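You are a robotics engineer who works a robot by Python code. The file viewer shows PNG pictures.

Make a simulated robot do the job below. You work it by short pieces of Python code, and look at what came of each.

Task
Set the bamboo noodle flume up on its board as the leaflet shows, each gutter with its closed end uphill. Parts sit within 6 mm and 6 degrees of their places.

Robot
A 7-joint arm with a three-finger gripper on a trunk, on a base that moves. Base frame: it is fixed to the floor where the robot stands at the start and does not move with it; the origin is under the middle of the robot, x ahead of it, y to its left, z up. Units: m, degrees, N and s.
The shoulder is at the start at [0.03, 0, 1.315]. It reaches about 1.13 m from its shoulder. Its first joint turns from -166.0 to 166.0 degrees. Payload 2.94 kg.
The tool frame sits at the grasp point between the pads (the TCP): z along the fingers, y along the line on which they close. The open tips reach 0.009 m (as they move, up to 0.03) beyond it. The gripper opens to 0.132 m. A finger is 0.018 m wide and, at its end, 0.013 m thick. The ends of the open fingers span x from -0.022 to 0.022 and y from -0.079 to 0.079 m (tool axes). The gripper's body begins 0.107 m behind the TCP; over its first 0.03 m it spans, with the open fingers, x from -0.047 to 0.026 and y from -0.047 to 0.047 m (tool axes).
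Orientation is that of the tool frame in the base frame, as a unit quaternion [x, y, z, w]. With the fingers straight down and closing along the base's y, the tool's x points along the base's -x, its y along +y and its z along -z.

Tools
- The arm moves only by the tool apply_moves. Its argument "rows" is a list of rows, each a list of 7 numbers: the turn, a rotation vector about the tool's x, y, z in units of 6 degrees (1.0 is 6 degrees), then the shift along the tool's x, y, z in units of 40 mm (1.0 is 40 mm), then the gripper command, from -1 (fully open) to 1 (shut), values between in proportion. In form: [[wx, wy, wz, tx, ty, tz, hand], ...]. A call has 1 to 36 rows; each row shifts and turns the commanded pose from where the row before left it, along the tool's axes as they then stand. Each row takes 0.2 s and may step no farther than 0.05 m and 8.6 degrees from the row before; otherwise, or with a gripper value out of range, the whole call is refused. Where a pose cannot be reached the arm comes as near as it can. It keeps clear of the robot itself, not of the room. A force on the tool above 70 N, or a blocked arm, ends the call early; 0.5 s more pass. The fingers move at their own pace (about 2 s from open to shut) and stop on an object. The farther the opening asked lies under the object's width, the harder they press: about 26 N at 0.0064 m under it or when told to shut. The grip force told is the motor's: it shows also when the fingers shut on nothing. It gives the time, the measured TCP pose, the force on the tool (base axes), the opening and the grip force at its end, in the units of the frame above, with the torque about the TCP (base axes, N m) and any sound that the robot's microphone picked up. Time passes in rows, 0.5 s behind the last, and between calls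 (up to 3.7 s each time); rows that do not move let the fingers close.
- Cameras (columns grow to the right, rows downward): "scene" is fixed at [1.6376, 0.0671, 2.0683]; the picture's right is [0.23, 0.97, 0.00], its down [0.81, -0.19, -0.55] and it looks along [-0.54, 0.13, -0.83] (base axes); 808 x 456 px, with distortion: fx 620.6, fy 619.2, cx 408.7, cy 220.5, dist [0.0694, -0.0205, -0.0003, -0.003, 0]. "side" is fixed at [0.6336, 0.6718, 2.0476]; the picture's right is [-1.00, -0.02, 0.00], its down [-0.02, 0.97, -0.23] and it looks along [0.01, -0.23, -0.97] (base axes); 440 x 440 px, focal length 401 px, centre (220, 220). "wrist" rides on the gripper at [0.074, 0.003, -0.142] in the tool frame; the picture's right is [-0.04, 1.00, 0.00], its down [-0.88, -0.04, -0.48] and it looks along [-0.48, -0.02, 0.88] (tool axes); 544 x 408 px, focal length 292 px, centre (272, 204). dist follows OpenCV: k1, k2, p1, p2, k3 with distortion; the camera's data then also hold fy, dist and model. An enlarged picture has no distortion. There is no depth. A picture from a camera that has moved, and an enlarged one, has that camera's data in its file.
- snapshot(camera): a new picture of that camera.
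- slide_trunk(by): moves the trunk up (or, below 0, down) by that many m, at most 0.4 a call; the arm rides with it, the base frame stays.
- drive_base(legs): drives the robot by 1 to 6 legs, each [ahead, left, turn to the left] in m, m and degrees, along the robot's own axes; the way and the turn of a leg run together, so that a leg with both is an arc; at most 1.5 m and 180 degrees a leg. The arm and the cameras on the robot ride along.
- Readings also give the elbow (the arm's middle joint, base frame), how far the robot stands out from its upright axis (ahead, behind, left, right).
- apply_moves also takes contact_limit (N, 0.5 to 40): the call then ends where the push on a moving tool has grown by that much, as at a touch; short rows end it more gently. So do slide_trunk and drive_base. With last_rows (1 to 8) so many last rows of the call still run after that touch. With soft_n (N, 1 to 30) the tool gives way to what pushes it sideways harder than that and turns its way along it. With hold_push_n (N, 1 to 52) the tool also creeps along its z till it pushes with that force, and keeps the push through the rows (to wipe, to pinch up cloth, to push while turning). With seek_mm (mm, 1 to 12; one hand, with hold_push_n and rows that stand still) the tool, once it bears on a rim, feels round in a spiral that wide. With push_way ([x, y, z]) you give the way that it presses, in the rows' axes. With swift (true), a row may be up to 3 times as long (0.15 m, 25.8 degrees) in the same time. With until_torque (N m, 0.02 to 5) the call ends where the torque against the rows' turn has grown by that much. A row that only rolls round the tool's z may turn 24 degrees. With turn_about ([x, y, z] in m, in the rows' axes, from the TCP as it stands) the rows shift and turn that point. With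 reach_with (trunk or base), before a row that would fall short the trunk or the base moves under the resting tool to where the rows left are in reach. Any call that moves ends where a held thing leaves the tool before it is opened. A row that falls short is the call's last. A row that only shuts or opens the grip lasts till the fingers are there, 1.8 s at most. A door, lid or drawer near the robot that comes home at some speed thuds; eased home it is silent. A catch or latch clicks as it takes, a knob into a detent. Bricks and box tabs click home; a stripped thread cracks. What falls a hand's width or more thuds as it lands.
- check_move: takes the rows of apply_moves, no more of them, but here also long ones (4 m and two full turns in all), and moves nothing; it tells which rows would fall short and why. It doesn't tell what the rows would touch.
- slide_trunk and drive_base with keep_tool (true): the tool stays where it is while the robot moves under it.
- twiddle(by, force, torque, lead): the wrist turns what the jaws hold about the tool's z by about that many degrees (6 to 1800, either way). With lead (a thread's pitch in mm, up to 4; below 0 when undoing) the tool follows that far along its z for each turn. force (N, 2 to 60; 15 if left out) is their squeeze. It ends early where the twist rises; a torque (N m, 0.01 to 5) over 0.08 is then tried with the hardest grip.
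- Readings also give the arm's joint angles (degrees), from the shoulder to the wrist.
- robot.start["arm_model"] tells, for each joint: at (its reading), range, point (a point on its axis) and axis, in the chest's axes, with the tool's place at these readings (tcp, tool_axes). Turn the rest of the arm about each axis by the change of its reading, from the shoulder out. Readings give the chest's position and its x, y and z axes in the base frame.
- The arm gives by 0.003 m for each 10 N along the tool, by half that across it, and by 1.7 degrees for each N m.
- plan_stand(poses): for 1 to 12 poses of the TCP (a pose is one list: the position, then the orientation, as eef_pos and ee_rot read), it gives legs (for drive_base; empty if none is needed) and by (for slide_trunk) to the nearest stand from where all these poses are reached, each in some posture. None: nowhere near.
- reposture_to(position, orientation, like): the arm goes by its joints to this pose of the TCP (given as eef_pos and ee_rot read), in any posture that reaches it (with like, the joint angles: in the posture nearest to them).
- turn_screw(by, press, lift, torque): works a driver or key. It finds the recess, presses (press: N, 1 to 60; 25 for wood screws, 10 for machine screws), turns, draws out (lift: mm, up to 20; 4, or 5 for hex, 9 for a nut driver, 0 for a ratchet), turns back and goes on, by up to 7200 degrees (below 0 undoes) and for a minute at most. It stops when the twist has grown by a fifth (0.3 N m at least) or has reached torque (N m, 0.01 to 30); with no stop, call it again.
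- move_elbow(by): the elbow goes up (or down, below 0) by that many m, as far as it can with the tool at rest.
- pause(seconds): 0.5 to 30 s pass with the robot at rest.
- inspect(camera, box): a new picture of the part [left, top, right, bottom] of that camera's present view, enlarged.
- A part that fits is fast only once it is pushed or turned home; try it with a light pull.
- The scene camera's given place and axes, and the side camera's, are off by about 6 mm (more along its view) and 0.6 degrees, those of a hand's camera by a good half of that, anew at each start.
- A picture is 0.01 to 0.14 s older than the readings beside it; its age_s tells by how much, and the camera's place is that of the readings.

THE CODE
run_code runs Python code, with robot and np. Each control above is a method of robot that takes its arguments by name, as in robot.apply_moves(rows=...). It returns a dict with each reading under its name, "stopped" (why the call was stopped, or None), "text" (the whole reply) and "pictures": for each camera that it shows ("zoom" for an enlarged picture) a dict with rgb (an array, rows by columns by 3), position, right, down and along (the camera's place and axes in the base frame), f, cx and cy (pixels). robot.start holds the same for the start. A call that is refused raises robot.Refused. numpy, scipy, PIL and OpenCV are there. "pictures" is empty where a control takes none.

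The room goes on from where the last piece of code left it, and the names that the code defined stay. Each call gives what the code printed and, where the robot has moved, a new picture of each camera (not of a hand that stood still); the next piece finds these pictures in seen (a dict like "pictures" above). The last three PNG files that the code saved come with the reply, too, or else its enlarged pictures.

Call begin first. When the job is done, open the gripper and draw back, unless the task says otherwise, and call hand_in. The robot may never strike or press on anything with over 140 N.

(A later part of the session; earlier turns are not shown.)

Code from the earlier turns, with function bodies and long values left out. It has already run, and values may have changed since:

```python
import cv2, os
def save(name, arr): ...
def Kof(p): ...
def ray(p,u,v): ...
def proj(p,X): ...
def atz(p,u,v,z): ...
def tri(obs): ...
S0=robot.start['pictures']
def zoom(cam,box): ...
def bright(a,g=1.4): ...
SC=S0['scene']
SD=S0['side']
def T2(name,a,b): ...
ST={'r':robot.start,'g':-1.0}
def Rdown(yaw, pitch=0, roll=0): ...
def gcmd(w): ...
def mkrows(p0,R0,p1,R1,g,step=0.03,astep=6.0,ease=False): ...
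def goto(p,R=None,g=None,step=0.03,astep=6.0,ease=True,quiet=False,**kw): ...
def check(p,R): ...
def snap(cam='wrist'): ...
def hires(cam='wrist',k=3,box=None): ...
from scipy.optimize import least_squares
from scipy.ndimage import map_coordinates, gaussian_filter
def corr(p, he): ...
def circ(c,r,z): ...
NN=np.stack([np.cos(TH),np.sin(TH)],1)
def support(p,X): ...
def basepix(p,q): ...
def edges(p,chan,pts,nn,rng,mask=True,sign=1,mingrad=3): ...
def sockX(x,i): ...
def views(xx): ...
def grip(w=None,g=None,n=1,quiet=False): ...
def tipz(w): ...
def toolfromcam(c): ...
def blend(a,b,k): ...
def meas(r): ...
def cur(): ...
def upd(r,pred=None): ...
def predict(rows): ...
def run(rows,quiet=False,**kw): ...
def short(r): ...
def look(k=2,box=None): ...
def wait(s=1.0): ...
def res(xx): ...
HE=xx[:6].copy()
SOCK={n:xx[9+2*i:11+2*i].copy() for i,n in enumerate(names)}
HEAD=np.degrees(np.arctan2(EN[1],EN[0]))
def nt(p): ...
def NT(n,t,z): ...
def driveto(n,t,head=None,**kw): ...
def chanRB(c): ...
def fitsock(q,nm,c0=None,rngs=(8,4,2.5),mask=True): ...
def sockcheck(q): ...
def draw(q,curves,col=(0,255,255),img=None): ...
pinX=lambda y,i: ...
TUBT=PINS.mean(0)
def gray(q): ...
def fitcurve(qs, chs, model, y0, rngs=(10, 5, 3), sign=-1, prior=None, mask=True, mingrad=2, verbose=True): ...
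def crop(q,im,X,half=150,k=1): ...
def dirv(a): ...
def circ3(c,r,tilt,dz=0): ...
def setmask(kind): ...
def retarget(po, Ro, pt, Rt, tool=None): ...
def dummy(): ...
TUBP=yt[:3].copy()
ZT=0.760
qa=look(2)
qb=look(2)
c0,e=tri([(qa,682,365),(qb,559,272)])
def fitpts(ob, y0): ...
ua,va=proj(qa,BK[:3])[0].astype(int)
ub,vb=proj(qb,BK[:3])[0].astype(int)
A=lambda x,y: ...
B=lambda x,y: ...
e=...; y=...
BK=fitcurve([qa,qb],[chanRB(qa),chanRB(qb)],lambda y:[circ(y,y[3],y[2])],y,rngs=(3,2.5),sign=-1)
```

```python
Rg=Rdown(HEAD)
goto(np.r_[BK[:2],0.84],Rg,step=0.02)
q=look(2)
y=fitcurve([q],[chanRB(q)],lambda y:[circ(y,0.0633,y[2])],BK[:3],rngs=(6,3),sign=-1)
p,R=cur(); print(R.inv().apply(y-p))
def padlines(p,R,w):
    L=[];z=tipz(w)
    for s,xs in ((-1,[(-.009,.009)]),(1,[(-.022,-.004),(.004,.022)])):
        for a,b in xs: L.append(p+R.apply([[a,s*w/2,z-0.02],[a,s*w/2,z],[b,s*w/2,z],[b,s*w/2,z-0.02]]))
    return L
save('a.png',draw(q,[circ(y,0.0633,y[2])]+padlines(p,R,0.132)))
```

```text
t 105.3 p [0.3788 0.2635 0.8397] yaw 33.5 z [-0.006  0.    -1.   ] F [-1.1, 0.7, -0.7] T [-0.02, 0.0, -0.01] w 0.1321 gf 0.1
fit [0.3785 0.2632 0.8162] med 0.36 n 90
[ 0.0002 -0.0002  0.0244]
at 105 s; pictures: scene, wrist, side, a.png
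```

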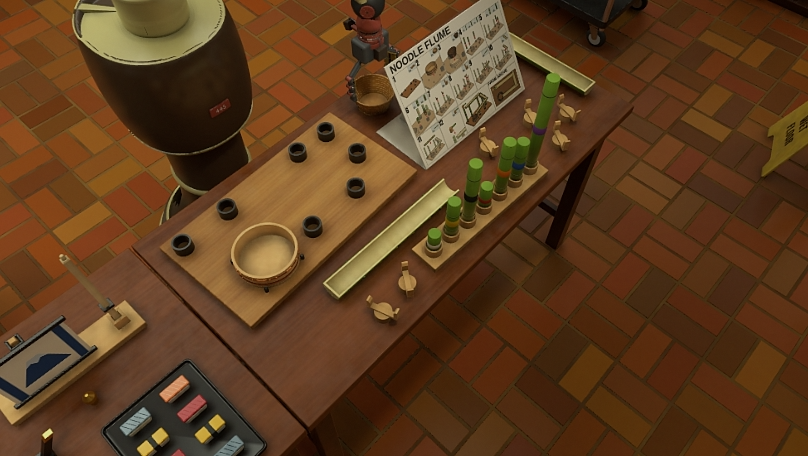

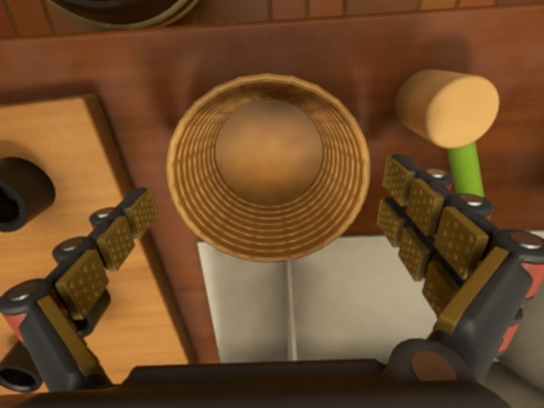

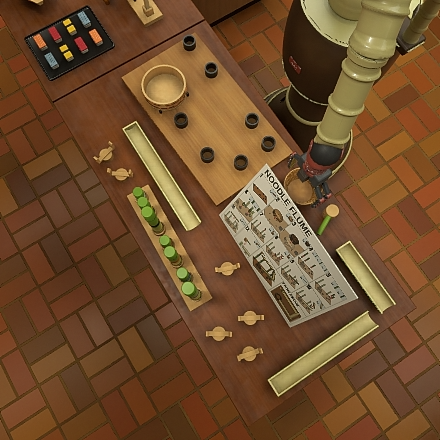

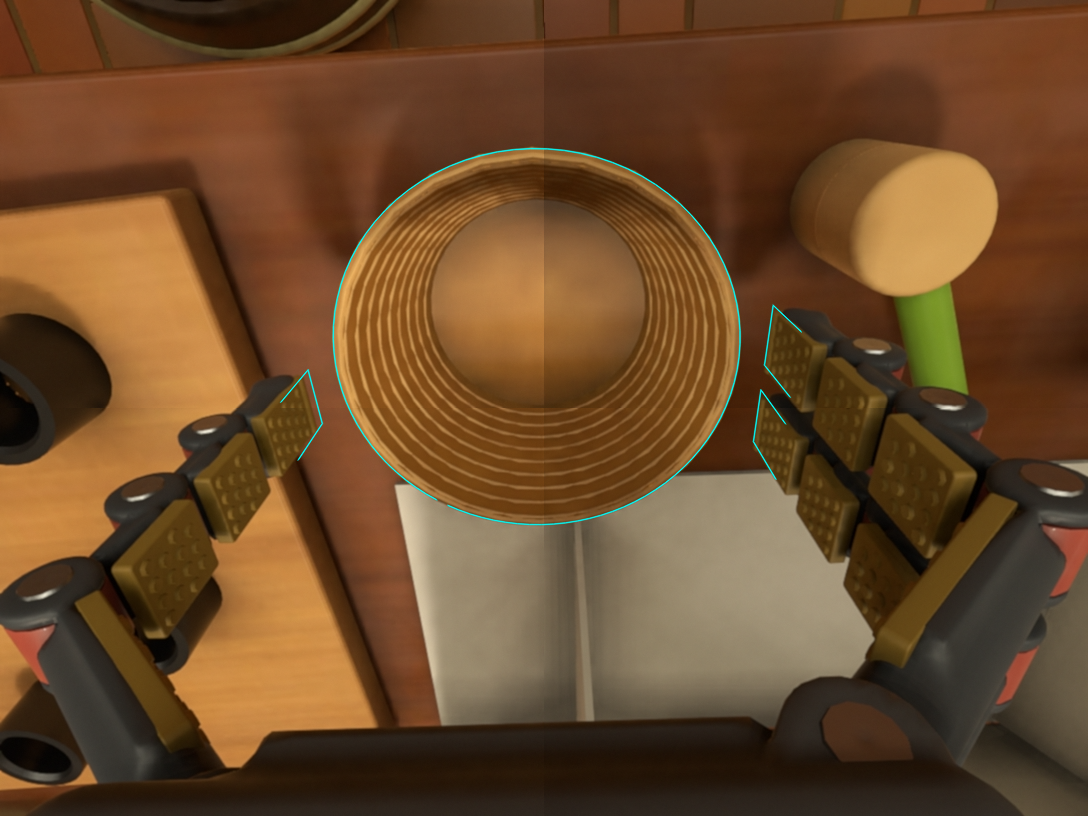

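```python
pg=np.r_[y[:2],0.8182]
r=goto(pg,Rg,step=0.003,ease=False,contact_limit=3)
if not r['stopped']:
    r=grip(0.121,n=3)
    goto(pg+[0,0,0.03],step=0.005)
    q=look(2)
    pc=cur()[0]+[0,0,-0.002]
    yb=fitcurve([q],[chanRB(q)],lambda y:[circ3(y,0.0633,y[3:5])],np.r_[pc,0,0],rngs=(8,4,3),sign=-1); print(np.degrees(yb[3:5]),cur()[1].inv().apply(yb[:3]-cur()[0]))
dummy()
```

```text
t 107.2 p [0.378  0.263  0.8182] yaw 33.5 z [-0.004  0.001 -1.   ] F [0.3, -0.3, -0.3] T [0.01, -0.01, 0.01] w 0.1321 gf 0.0
t 108.4 p [0.3785 0.2633 0.8183] yaw 33.8 z [ 0.001  0.002 -1.   ] F [0.1, -0.4, 2.2] T [0.02, 0.0, -0.01] w 0.1243 gf 9.6
   | mean force: [-0.18, 0.13, 0.81]
t 110.7 p [0.3776 0.2631 0.8475] yaw 33.8 z [ 0.001  0.002 -1.   ] F [0.1, -0.6, -0.4] T [0.03, 0.02, 0.02] w 0.1243 gf 9.1
fit [ 0.3781  0.2623  0.8437 -0.0031  0.0034] med 0.25 n 74
[-0.178   0.1946] [ 0.0003 -0.0005  0.0038]
at 111 s; pictures: scene, wrist, side, a.png
```

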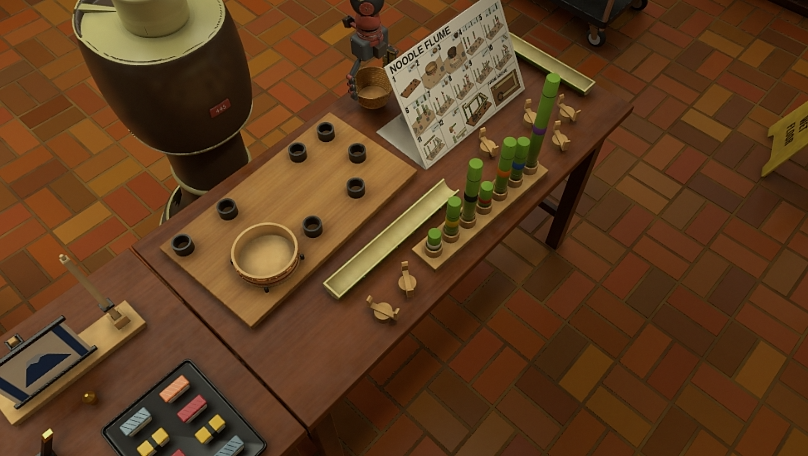

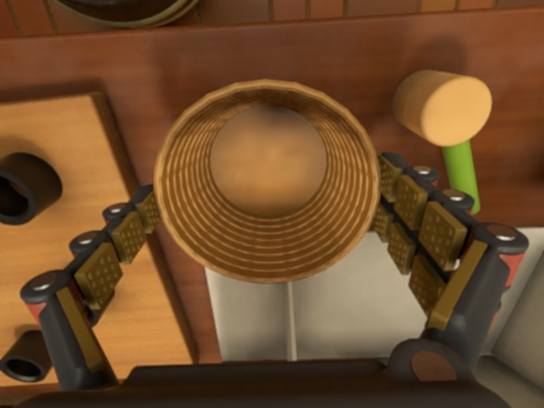

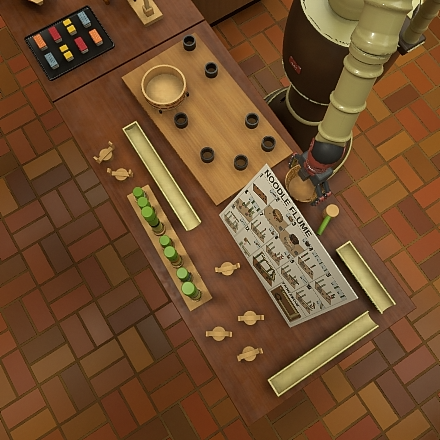

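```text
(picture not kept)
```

```python
goto(pg+[0,0,0.11],Rg,step=0.02,quiet=True)
goto(NT(0.46,-0.22,0.93),Rg,step=0.02,quiet=True)
tc=(TUBT+TUBP[:2])/2
goto(np.r_[tc,0.93],Rg,step=0.02,quiet=True)
goto(np.r_[tc,0.875],Rg,step=0.015)
q=look(2)
yb=fitcurve([q],[chanRB(q)],lambda y:[circ3(y,0.0633,y[3:5])],np.r_[cur()[0]-[0,0,0.004],0,0],rngs=(4,3),sign=0); print(np.degrees(yb[3:5]),cur()[1].inv().apply(yb[:3]-cur()[0]), yb[:2]-tc)
sockcheck(q)
r=goto(np.r_[tc,0.838],Rg,step=0.002,ease=False,contact_limit=2.5)
z=zoom('scene',[220,195,320,300]); zz=zoom('side',[125,45,205,125])
save('a.png',np.hstack([z['rgb'][:440,150:650],zz['rgb']]))
```

```text
t 123.1 p [ 0.844  -0.079   0.8751] yaw 33.8 z [ 0.003  0.003 -1.   ] F [-1.0, -0.3, -1.8] T [0.01, 0.05, 0.0] w 0.1243 gf 9.8
fit [ 0.8447 -0.0802  0.8723  0.0029 -0.0041] med 0.22 n 68
[ 0.1678 -0.236 ] [-0.0002 -0.      0.0032] [0.     0.0016]
white [0.8 1.2] 0.2 18
t 126.6 p [ 0.8451 -0.0829  0.8488] yaw 33.9 z [ 0.003  0.003 -1.   ] F [-0.4, 0.2, -1.0] T [-0.02, -0.01, 0.03] w 0.1243 gf 10.0
   | stopped in row 15: the force on the tool changed by as much as was asked; the commanded pose now lies on the row's line, as far along as the tool got
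at 127 s; pictures: scene, wrist, side, a.png
```

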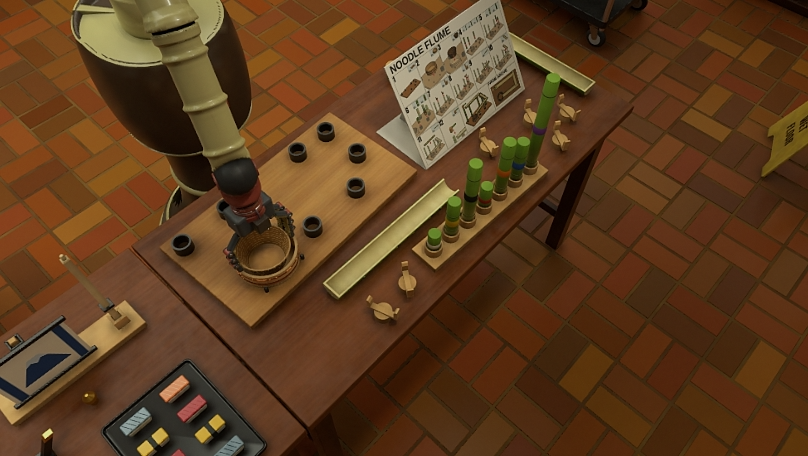

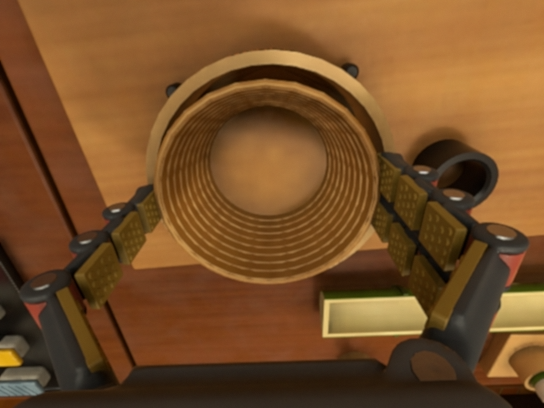

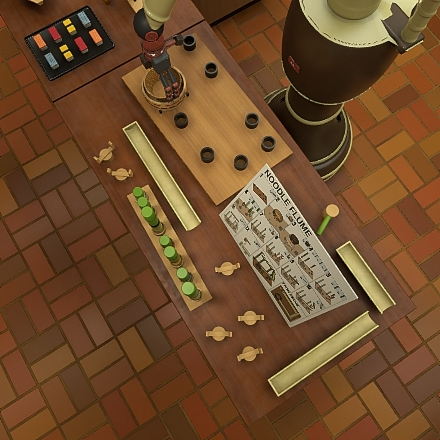

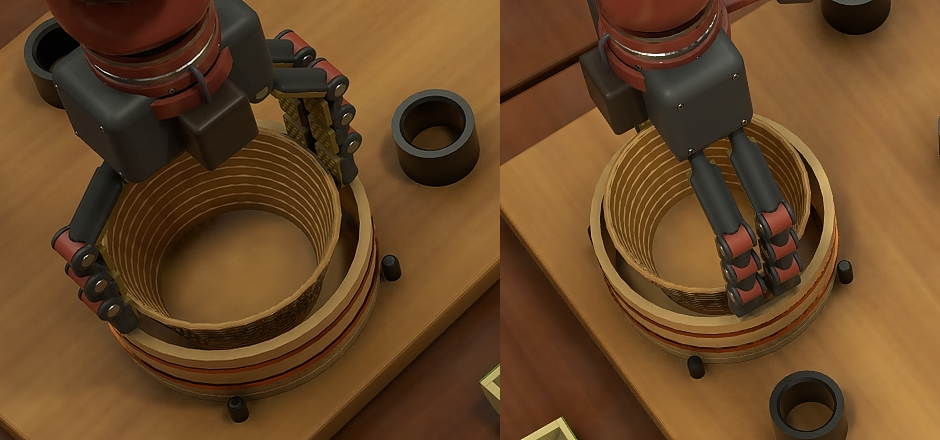

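```python
grip(g=-1,n=2)
p,R=cur(); goto(p+[0,0,0.03],R,step=0.004,ease=False,quiet=True); goto(p+[0,0,0.08],R,step=0.015)
q=look(2)
yb=fitcurve([q],[chanRB(q)],lambda y:[circ3(y,0.0633,y[3:5])],np.r_[tc,0.8455,0,0],rngs=(4,3),sign=0); print(np.degrees(yb[3:5]), yb[:2]-TUBT)
save('a.png',crop(q,draw(q,[circ3(yb,0.0633,yb[3:5]),circ(TUBP,0.075,0.831)]),yb[:3],260))
print(nt([0.8972,0.3034]),nt([0.7083,0.6132]))
```

```text
t 127.5 p [ 0.8453 -0.0826  0.849 ] yaw 33.9 z [ 0.001  0.002 -1.   ] F [-0.4, 1.2, 0.4] T [0.04, -0.01, -0.03] w 0.1323 gf 0.0
   | mean force: [-0.06, -0.09, -0.13]
t 131.3 p [ 0.8442 -0.0805  0.9275] yaw 33.9 z [ 0.001  0.002 -1.   ] F [0.0, 0.1, -0.6] T [0.02, -0.03, 0.02] w 0.1323 gf 0.0
fit [ 0.845  -0.0828  0.8445  0.0012  0.002 ] med 0.22 n 80
[0.0668 0.1164] [ 0.0012 -0.001 ]
[ 0.9149 -0.245 ] [0.9295 0.1176]
at 131 s; pictures: scene, wrist, side, a.png
```

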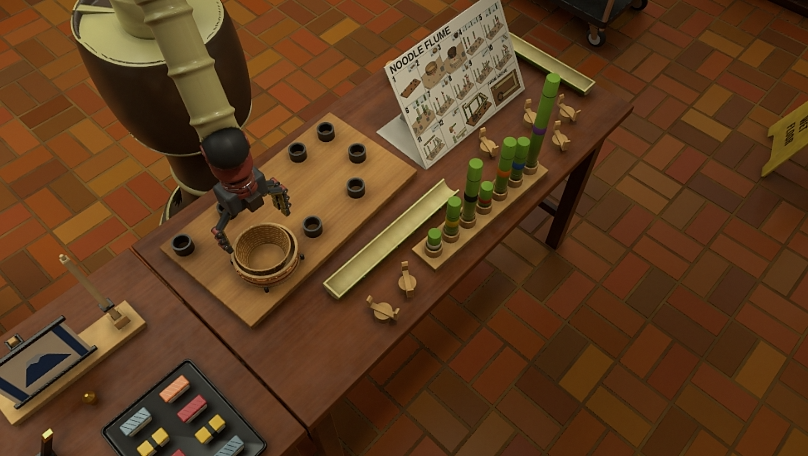

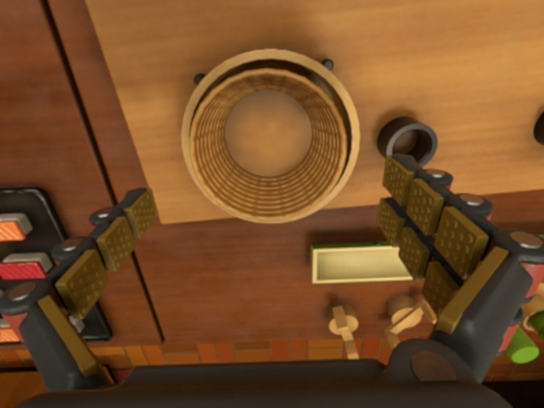

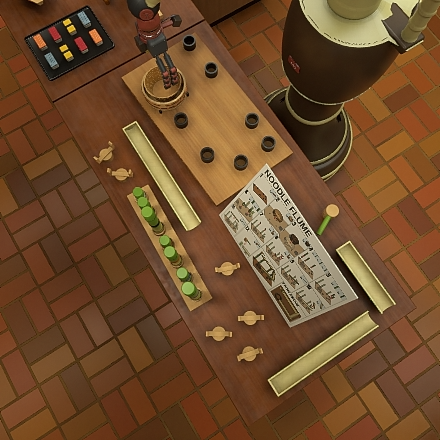

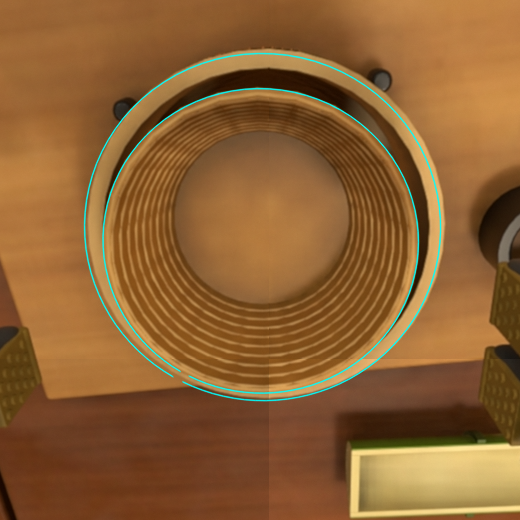

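```python
goto(NT(0.62,-0.38,1.16),Rdown(HEAD),quiet=True)
r=upd(robot.slide_trunk(by=0.08))
r=driveto(0.075,-0.05)
p1=NT(0.80,-0.12,1.20); print(check(p1,Rdown(HEAD)))
goto(p1,Rdown(HEAD)); qa=look(3,[60,0,544,360]); 
print(ST['r']['joint angles'],ST['r']['chest position'])
save('a.png',qa['rgb'])
```

```text
t 138.9 p [0.58   0.29   1.2396] yaw 33.4 z [-0.005 -0.004 -1.   ] F [0.6, -0.7, 0.5] T [0.02, 0.0, -0.02] w 0.1323 gf 0.1
base n,t [ 0.0779 -0.0439] head 34.0 out [0.622, 0.273, 0.273, 0.27]
every row is in reach
t 141.9 p [0.7311 0.3466 1.2012] yaw 34.0 z [ 0.001 -0.002 -1.   ] F [0.4, 0.4, -0.1] T [-0.01, -0.01, -0.01] w 0.1323 gf 0.0
[6.2, 28.3, 21.6, 67.2, 0.0, 62.6, -6.1] [0.0948, 0.0086, 1.3163]
at 142 s; pictures: scene, wrist, side, a.png
```

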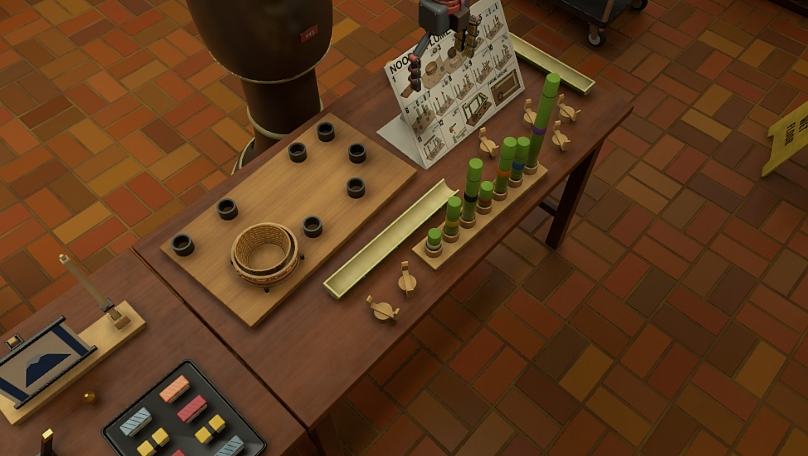

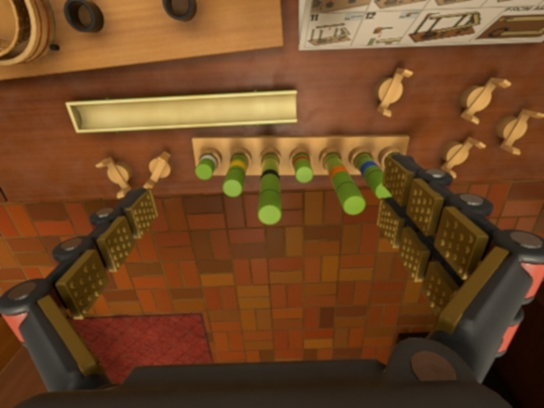

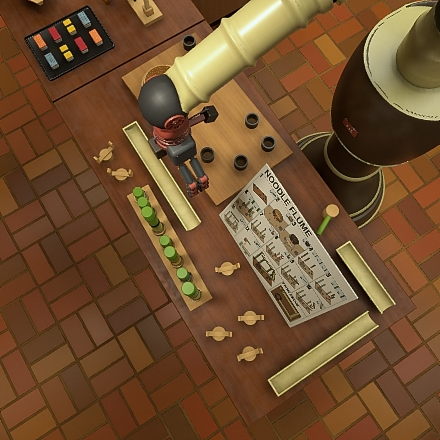

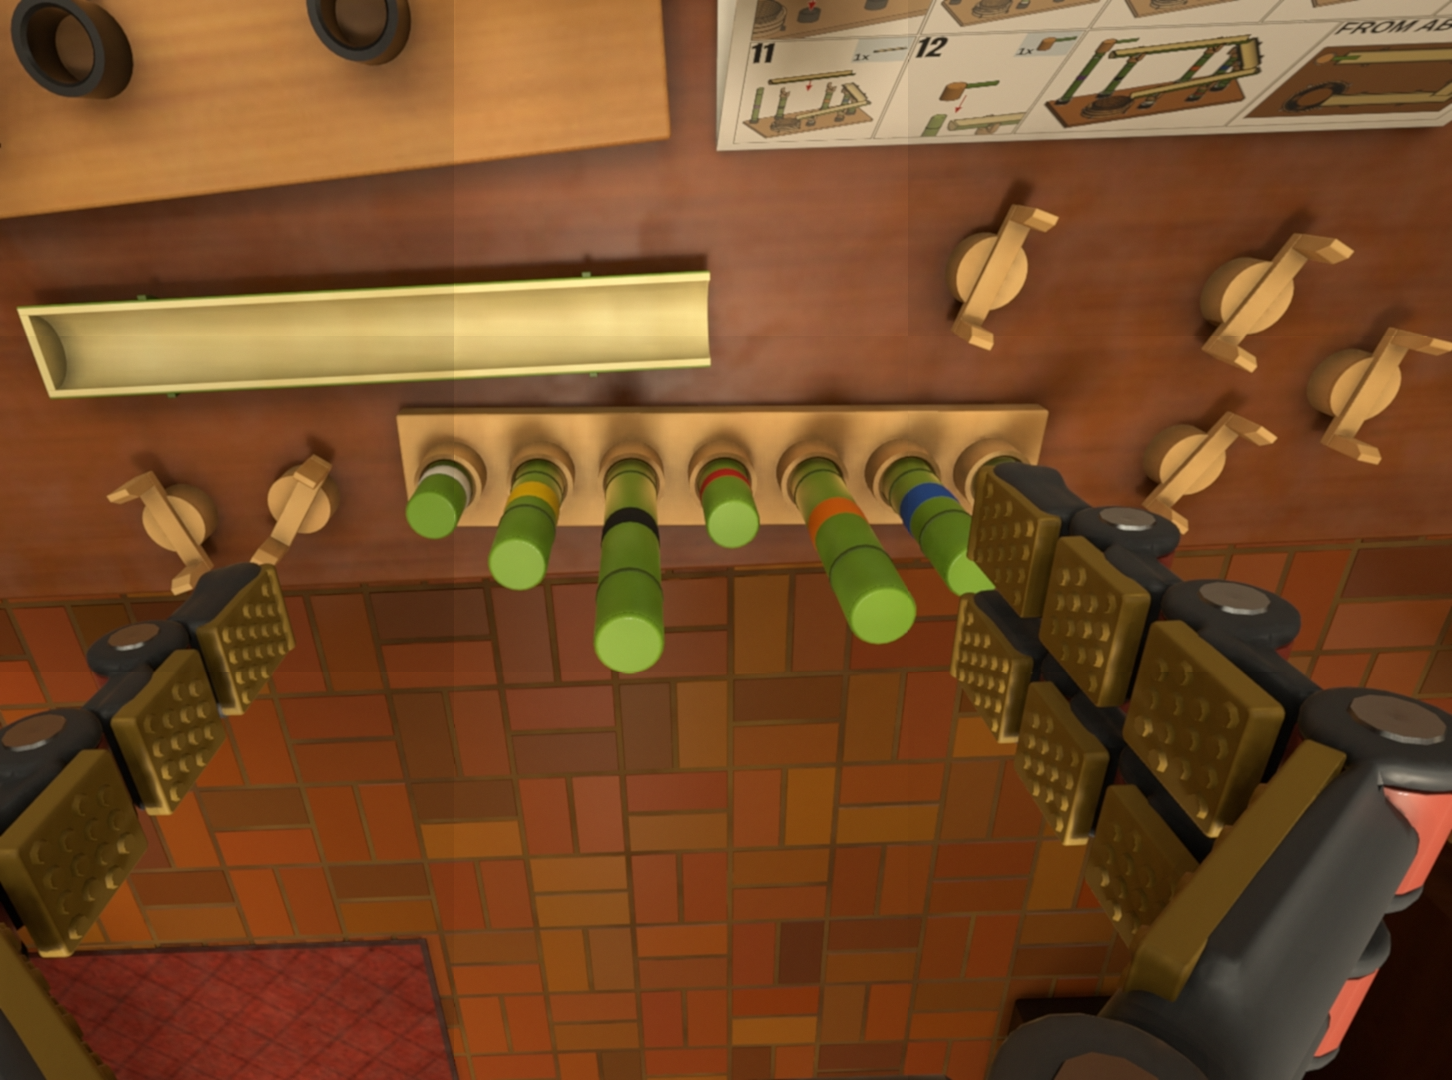

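```python
goto(NT(0.84,0.07,1.21),Rdown(HEAD+10),quiet=True); qb=look(3,[100,0,460,300])
goto(NT(0.86,0.10,1.21),Rdown(HEAD-70),quiet=True); qc=look(3,[100,0,460,360])
print(ST['r']['joint angles'])
P0={'white':[0.8972,0.3034,0.848],'yellow':[0.8672,0.3543,0.919],'black':[0.8353,0.4064,1.0035],'red':[0.8033,0.4569,0.8656],'orange':[0.7725,0.5084,0.9785],'blue':[0.7401,0.5602,0.9286],'purple':[0.7083,0.6132,1.0925]}
ims=[draw(q,[circ(p,0.015,p[2]) for p in P0.values()]) for q in (qb,qc)]
save('a.png',np.hstack([cv2.resize(ims[0],None,fx=.75,fy=.75,interpolation=cv2.INTER_AREA),cv2.resize(ims[1][:900],None,fx=.75,fy=.75,interpolation=cv2.INTER_AREA)]))
```

```text
[-10.5, 40.9, 14.9, 52.9, 0.0, 70.9, 80.8]
at 149 s; pictures: scene, wrist, side, a.png
```

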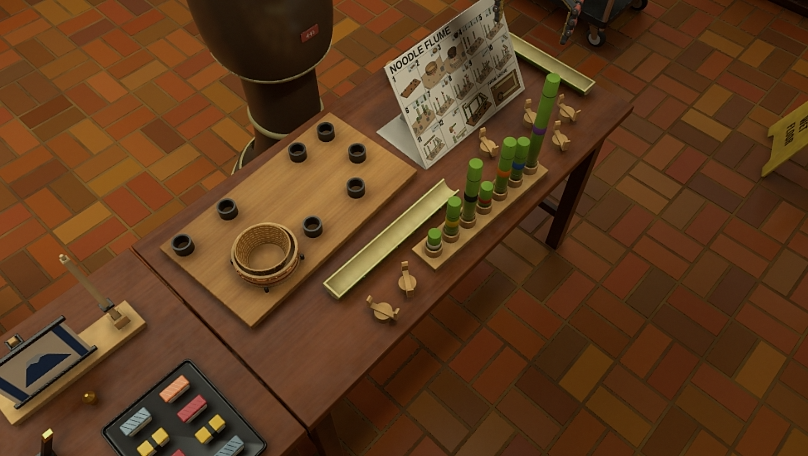

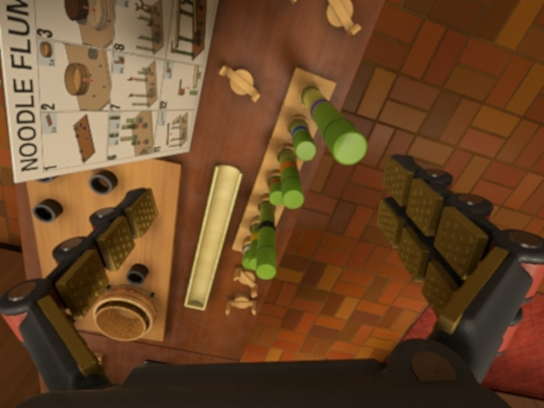

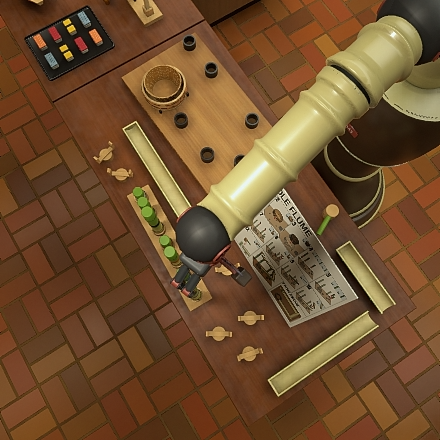

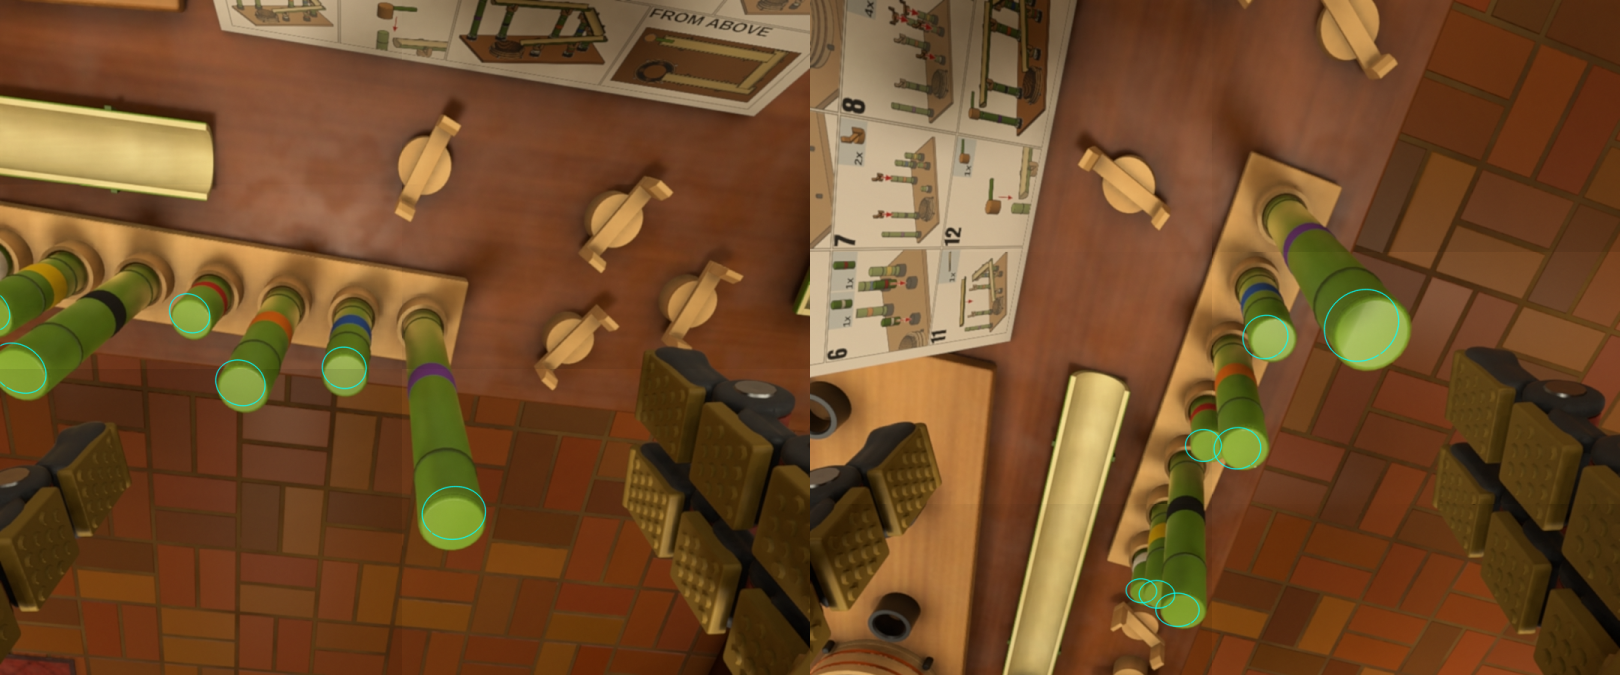

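```python
def chanG(q): a=q['rgb'].astype(float); return gaussian_filter(a[...,1]-a[...,0],0.7)
def fitpost(qs,p0,r=0.015,rngs=(14,7,4,3),fitr=False,L=0.04):
    y=np.r_[p0[:3],r]
    chs=[q.setdefault('cg',chanG(q)) for q in qs]
    mk=lambda y: np.vstack([circ(y,y[3]-0.0012,y[2]),circ(y,y[3],y[2]-0.0012)])
    for rng in rngs:
        ob=[]
        for j,q in enumerate(qs):
            d=proj(q,y[:3])[0]-proj(q,y[:3]-[0,0,L])[0]; d/=np.linalg.norm(d)
            h,pts=support(q,mk(y)); e,ok=edges(q,chs[j],pts,NN,rng,True,-1,3)
            ok&=(NN@d>0.02)
            if ok.sum()>=6: ob.append((j,(e*NN).sum(1),ok))
        s=least_squares(lambda y:np.concatenate([(support(qs[j],mk(y))[0]-m)[ok] for j,m,ok in ob]+[[(y[3]-r)/(0.001 if fitr else 0.00001)],(y[:3]-p0[:3])/0.01]),y,loss='soft_l1',f_scale=.5,x_scale=.001); y=s.x
    return y,np.median(abs(s.fun)),[int(o[2].sum()) for o in ob]
POST={}
for n,p in P0.items():
    y,m,c=fitpost([qa,qb,qc],np.array(p)+[0.001,0.003,0.002],fitr=True); POST[n]=y; print(n,y,nt(y),round(m,2),c)
```

```text
white [0.902  0.3066 0.8505 0.0158] [ 0.9207 -0.245 ] 0.21 [18, 13]
yellow [0.8693 0.3579 0.9232 0.0156] [ 0.9218 -0.1842] 0.09 [18]
black [0.8381 0.4094 1.0055 0.0157] [ 0.9245 -0.124 ] 0.26 [17, 8, 18]
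red [0.8067 0.4607 0.8668 0.0155] [ 0.9268 -0.0639] 0.5 [18, 18, 13]
orange [0.7751 0.5122 0.9802 0.0157] [ 0.929  -0.0035] 0.26 [18, 18, 16]
blue [0.7437 0.5636 0.9309 0.0159] [0.9314 0.0566] 0.46 [18, 18]
purple [0.7118 0.6148 1.0963 0.0161] [0.9332 0.1169] 0.54 [18, 18]
at 149 s; pictures: none, as the robot has not moved
```

```python
YP=HEAD-90
def prepost(n,depth=0.045,w=0.06):
    P=POST[n]; Rg=Rdown(YP)
    above=np.r_[P[:2],P[2]+0.03+0.025]
    print(check(above,Rg))
    goto(above,Rg,g=gcmd(w),step=0.025)
    setmask(w); q=look(3,[182,100,362,300])
    y,m,c=fitpost([q],P[:3],r=0.0157,rngs=(12,6,4))
    # keep the known height: slide along the ray
    o=q['position']; y2=o+(y[:3]-o)*(P[2]-o[2])/(y[2]-o[2])
    print('top',y,'at known z',y2,'diff',((y2-P[:3])*1000).round(1),m,c)
    save('a.png',draw(q,[circ(y2,0.0157,y2[2])]+padlines(*cur(),w)))
    return y2
top=prepost('purple'); print(ST['r']['joint angles'])
```

```text
every row is in reach
t 150.7 p [0.7125 0.6157 1.1503] yaw -56.5 z [-0.008 -0.007 -1.   ] F [-0.4, 0.1, -0.7] T [-0.02, -0.01, 0.03] w 0.06 gf 0.1
top [0.7114 0.6138 1.0985 0.0157] at known z [0.7117 0.613  1.0963] diff [-0.1 -1.7  0. ] 0.21268000678827859 [18]
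[-10.7, 62.7, 5.7, 32.4, 0.0, 79.4, 101.1]
at 151 s; pictures: scene, wrist, side, a.png
```

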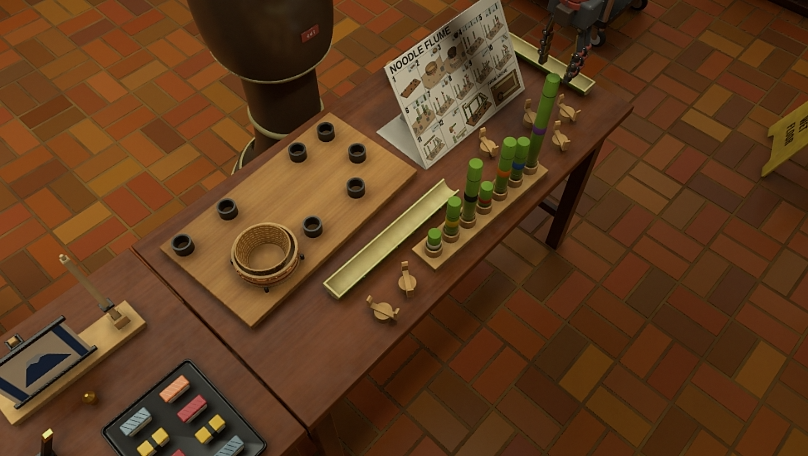

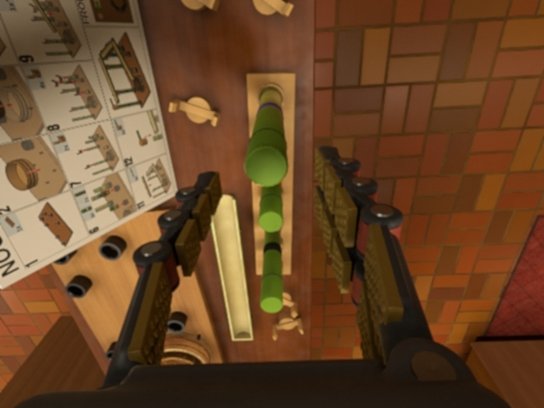

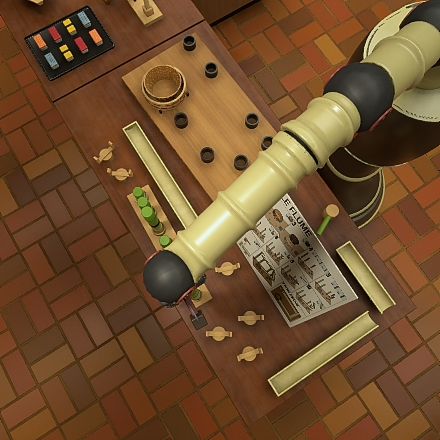

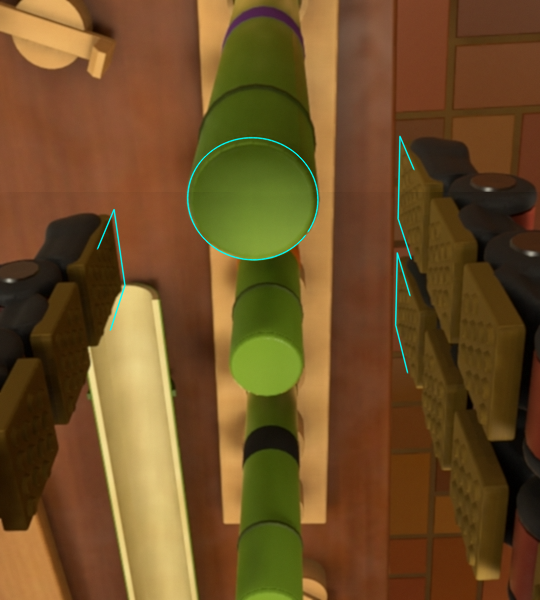

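```python
def grabpost(n,top,depth=0.044):
    Rg=Rdown(YP); pg=np.r_[top[:2],top[2]-depth+0.03]
    r=goto(pg,Rg,step=0.006,contact_limit=5)
    if r['stopped']: return False
    q=look(3,[182,100,362,300])
    y,m,c=fitpost([q],np.array(top[:3]),r=0.0157,rngs=(12,6,4))
    p,R=cur(); d=R.inv().apply(y[:3]-p); print('top in tool',(d*1000).round(1),m,c)
    if np.linalg.norm(d[:2])<0.004 and m<0.6: goto(np.r_[y[:2],pg[2]],Rg,ease=False,quiet=True)
    grip(0.036,n=1,quiet=True); r=grip(g=1,n=3)
    ST['zgrip']=cur()[0][2]; ST['topd']=top[2]-cur()[0][2]
    p,R=cur()
    r=goto(p+[0,0,0.045],R,step=0.004,ease=False,contact_limit=12)
    return not r['stopped']
ok=grabpost('purple',(top+POST['purple'][:3])/2)
q=look(4,[205,60,340,260]); save('a.png',q['rgb'])
```

```text
t 154.3 p [0.7111 0.6144 1.0806] yaw -56.3 z [ 0.005  0.004 -1.   ] F [0.1, 0.2, 0.6] T [0.01, 0.0, -0.01] w 0.06 gf 0.1
top in tool [ -4.4  -0.6 -11.2] 0.30261973405600884 [13]
t 156.9 p [0.7096 0.6139 1.0804] yaw -56.3 z [ 0.002 -0.001 -1.   ] F [0.1, -0.6, 0.2] T [-0.02, 0.04, -0.01] w 0.0313 gf 26.3
   | mean force: [-0.15, 0.14, 0.01]
t 159.8 p [0.7107 0.6135 1.1255] yaw -56.3 z [ 0.002 -0.001 -1.   ] F [0.0, 0.2, -0.4] T [-0.03, 0.02, -0.01] w 0.0313 gf 25.8
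at 160 s; pictures: scene, wrist, side, a.png
```

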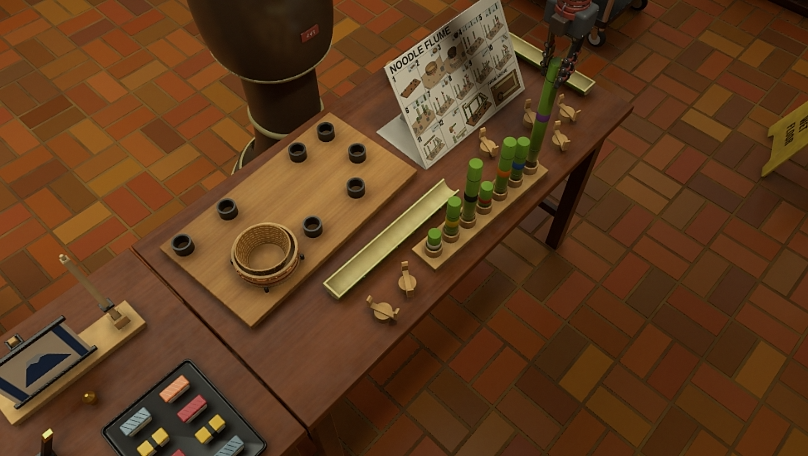

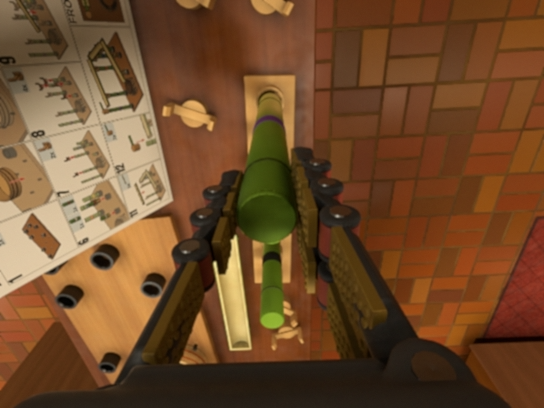

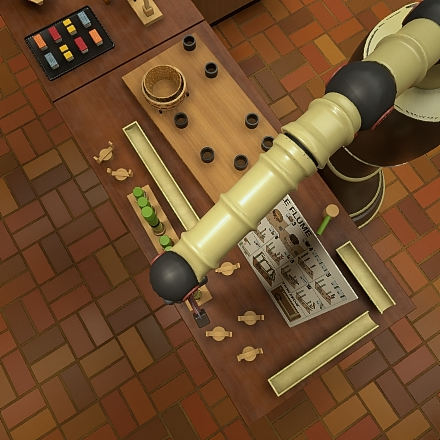

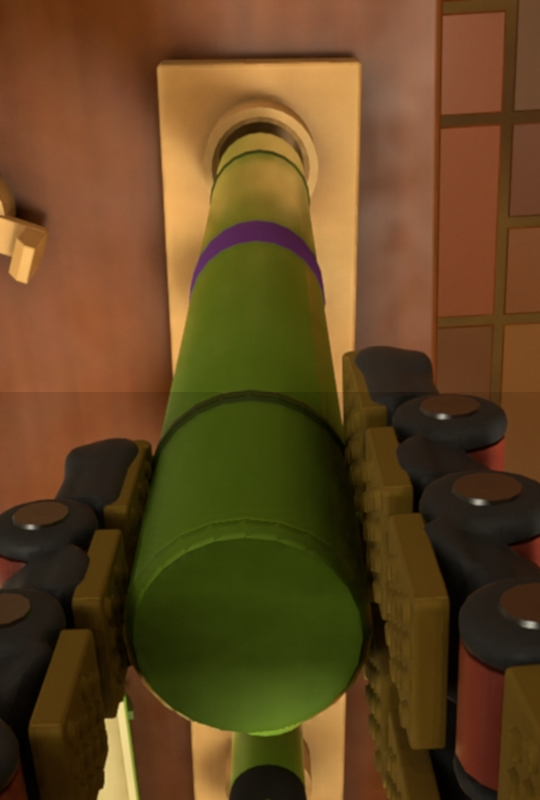

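```python
Rg=Rdown(YP)
def path(pts,R=None,step=0.025,astep=6.0,**kw):
    # smooth run through several points
    p0,R0=cur(); rows=[]
    for i,pt in enumerate(pts):
        if isinstance(pt,tuple): p1,R1=np.array(pt[0],float),pt[1]
        else: p1,R1=np.array(pt,float),(R if R is not None else R0)
        rows+=mkrows(p0,R0,p1,R1,ST['g'],step,astep,True); p0,R0=p1,R1
    return run(rows,**kw)
r=path([NT(0.90,0.116,1.15),NT(0.83,0.10,1.19),NT(0.82,-0.22,1.19),np.r_[SOCK['purple'],1.19],np.r_[SOCK['purple'],1.14]],Rg)
q=look(6,[225,60,316,128]); 
u,v=proj(SC,np.r_[SOCK['purple'],0.82])[0]; z=zoom('scene',[u-67,v-38,u+67,v+38])
u,v=proj(SD,np.r_[SOCK['purple'],0.82])[0]; zz=zoom('side',[u-36,v-36,u+36,v+36])
save('a.png',np.hstack([draw(q,[circ(SOCK['purple'],0.0228,0.8116)]),z['rgb'][20:428,200:600],zz['rgb'][16:424]]))
```

```text
t 173.5 p [ 0.7692 -0.2688  1.1349] yaw -56.2 z [-0.001  0.003 -1.   ] F [-0.4, 0.4, -0.8] T [0.0, -0.02, 0.01] w 0.0313 gf 26.0
at 174 s; pictures: scene, wrist, side, a.png
```

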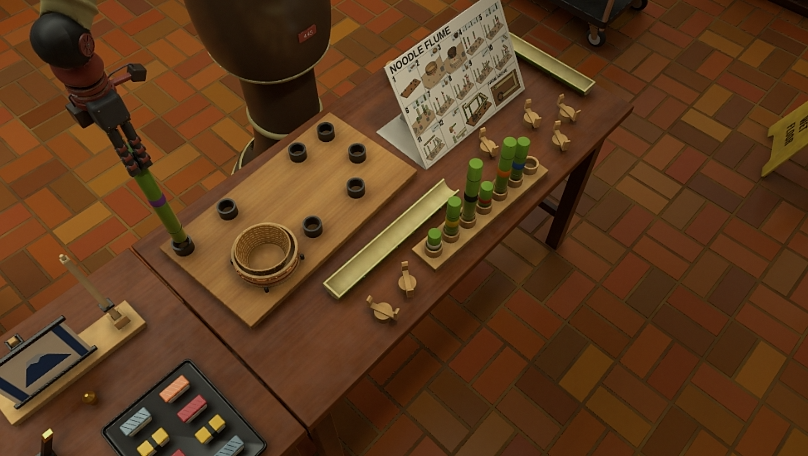

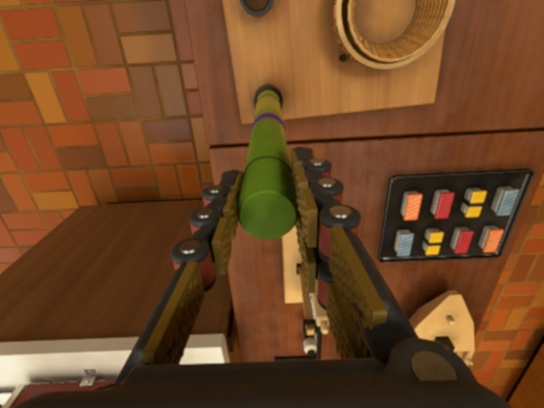

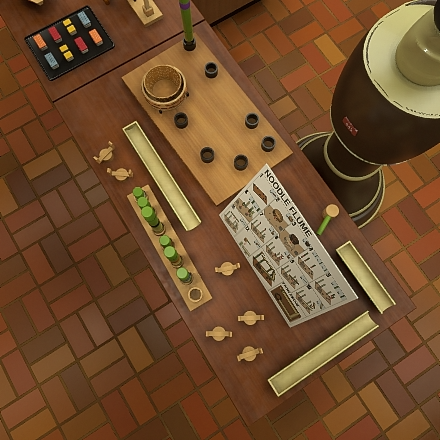

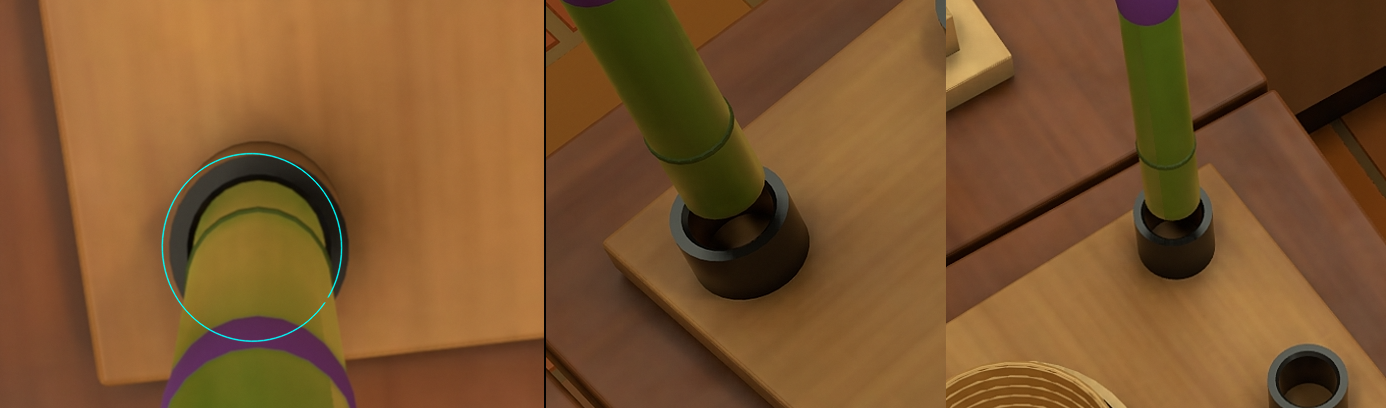

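```python
def zoomat(cam,X,k=6):
    P=S0[cam]; Hh,Ww=P['rgb'].shape[:2]; u,v=proj(P,X)[0]; w,h=Ww/k/2,Hh/k/2
    u=np.clip(u,w,Ww-w); v=np.clip(v,h,Hh-h)
    return robot.inspect(camera=cam,box=[float(u-w),float(v-h),float(u+w),float(v+h)])['pictures']['zoom']
def lookat(X,k=6,half=None):
    c=corr(snap(),HE); u,v=proj(c,X)[0]; w,h=(272/k,204/k) if half is None else half
    u=np.clip(u,w,544-w); v=np.clip(v,h,408-h)
    return look(k,[int(u-w),int(v-h),int(u-w)+int(2*w),int(v-h)+int(2*h)])
# calibrate the fixed cameras on the free sockets
FX={'scene':np.zeros(6),'side':np.zeros(6)}
def fixcal(cam,nms):
    zs=[zoomat(cam,np.r_[SOCK[n],0.8]) for n in nms]; chs=[chanRB(z) for z in zs]
    mk=lambda c: np.vstack([circ(c,0.0228,0.7823),circ(c,0.0228,0.8116)])
    he=np.zeros(6)
    for rng in (22,10,5,3):
        ob=[]
        for z,ch,n in zip(zs,chs,nms):
            h,pts=support(corr(z,he),mk(SOCK[n])); e,ok=edges(z,ch,pts,NN,rng,False); ob.append((z,n,(e*NN).sum(1),ok))
        s=least_squares(lambda he:np.concatenate([(support(corr(z,he),mk(SOCK[n]))[0]-m)[ok] for z,n,m,ok in ob]+[he[:3]/0.008,he[3:]/0.01]),he,loss='soft_l1',f_scale=.7,x_scale=.001); he=s.x
    print(cam,he[:3]*1000,np.degrees(he[3:]),np.median(abs(s.fun)),len(s.fun)); FX[cam]=he
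for cam in FX: fixcal(cam,['black','orange','blue','yellow','red','white'])
def zc(cam,X,k=6): return corr(zoomat(cam,X,k),FX[cam])
S=np.r_[SOCK['purple'],0.8116]
za,zb=zc('scene',S),zc('side',S)
b=np.r_[SOCK['purple'],0.828]
ims=[crop(z,draw(z,[circ(S,0.0228,0.8116),circ(b,0.0157,b[2])]),S,100,2.5) for z in (q,za,zb)]
save('a.png',np.hstack(ims))
```

```text
scene [0.6754 0.3638 9.0092] [ 0.0368  0.1923 -0.4079] 0.2617335003986909 217
side [-3.9516  1.7112  6.1412] [ 0.1055  0.1404 -0.0959] 0.25040513428177746 215
at 174 s; pictures: a.png
```

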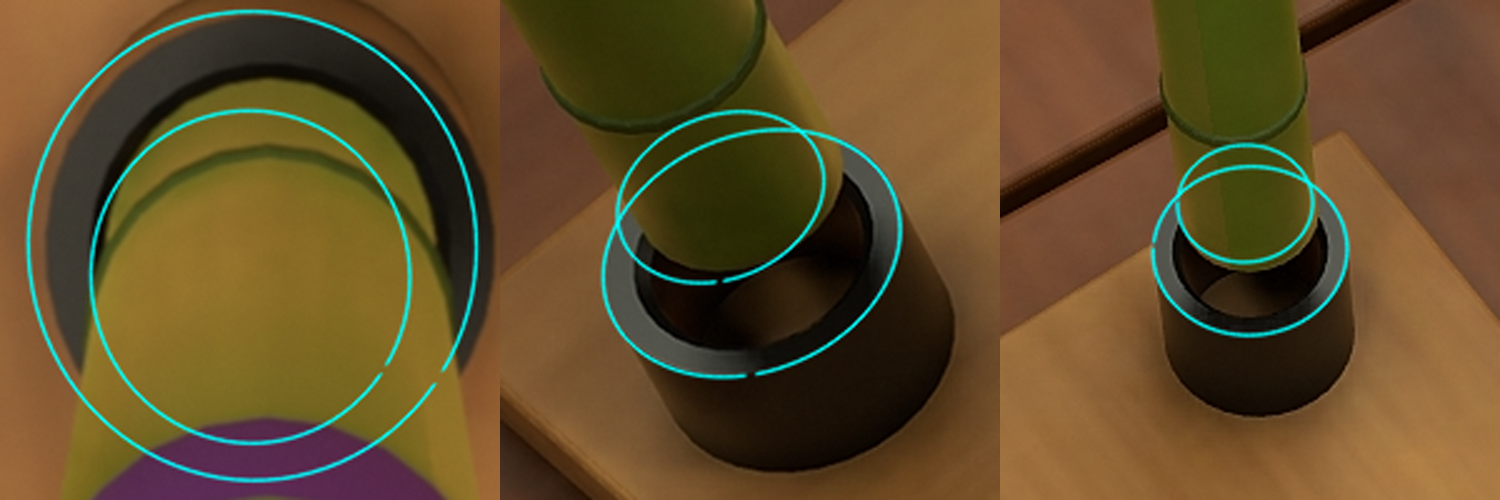

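```python
def localfix(q,nm):
    # shift the camera so that the socket's visible outline falls where it is known to be
    ch=chanRB(q); S=np.r_[SOCK[nm],0.8116]; d=np.zeros(2)
    X=circ(S,0.0228,0.8116); g=gray(q)
    up=proj(q,S+[0,0,0.05])[0]-proj(q,S)[0]; up/=np.linalg.norm(up)
    for rng in (14,6,4):
        a=proj(q,X+np.r_[d,0])-0.5; t=np.gradient(a,axis=0); n=np.c_[t[:,1],-t[:,0]]; n/=np.linalg.norm(n,axis=1)[:,None]
        if ((a-a.mean(0))*n).sum()<0:n=-n
        e,ok=edges(q,ch,a,n,rng,False,1,2); ok&=(n@up<0.3)
        s=least_squares(lambda d:(((proj(q,X+np.r_[d,0])-0.5)-e)*n).sum(1)[ok],d,loss='soft_l1',f_scale=.5,x_scale=.001); d=s.x
    q2=dict(q); q2['position']=q['position']-np.r_[d,0]
    return q2,d,np.median(abs(s.fun))
def fitfoot(qs,b0,r=0.0157,rngs=(16,8,4),zsd=0.01):
    y=np.array(b0,float); mk=lambda y: np.vstack([circ(y,r-0.0012,y[2]),circ(y,r,y[2]+0.0012)])
    chs=[gaussian_filter(q['rgb'][...,1].astype(float)-q['rgb'][...,2],0.7) for q in qs]
    for rng in rngs:
        ob=[]
        for j,q in enumerate(qs):
            d=proj(q,y)[0]-proj(q,y+[0,0,0.03])[0]; d/=np.linalg.norm(d)
            h,pts=support(q,mk(y)); e,ok=edges(q,chs[j],pts,NN,rng,False,-1,2); ok&=(NN@d>0.25)
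            ob.append((j,(e*NN).sum(1),ok))
        s=least_squares(lambda y:np.concatenate([(support(qs[j],mk(y))[0]-m)[ok] for j,m,ok in ob]+[[(y[2]-b0[2])/zsd]]),y,loss='soft_l1',f_scale=.5,x_scale=.001); y=s.x
    return y,np.median(abs(s.fun)),[int(o[2].sum()) for o in ob]
q2,d,m=localfix(q,'purple'); print(d,m)
for qs in ([za,zb],[q2,za,zb]):
    y,m,c=fitfoot(qs,b); print((y-S)*1000,m,c)
ims=[crop(z,draw(z,[circ(S,0.0228,0.8116),circ(y,0.0157,y[2])]),S,100,2) for z in (q2,za,zb)]
save('a.png',np.hstack(ims)); print(cur()[0],cur()[1].as_matrix()[:,2])
```

```text
[0.0017 0.0006] 0.19356634202288872
[-1.2226  2.9975 15.7916] 0.2430039213035684 [15, 15]
[-1.4222  3.0063 15.6489] 0.24542219444447255 [15, 15, 15]
[ 0.7707 -0.2687  1.1349] [-0.0001  0.0029 -1.    ]
at 174 s; pictures: a.png
```

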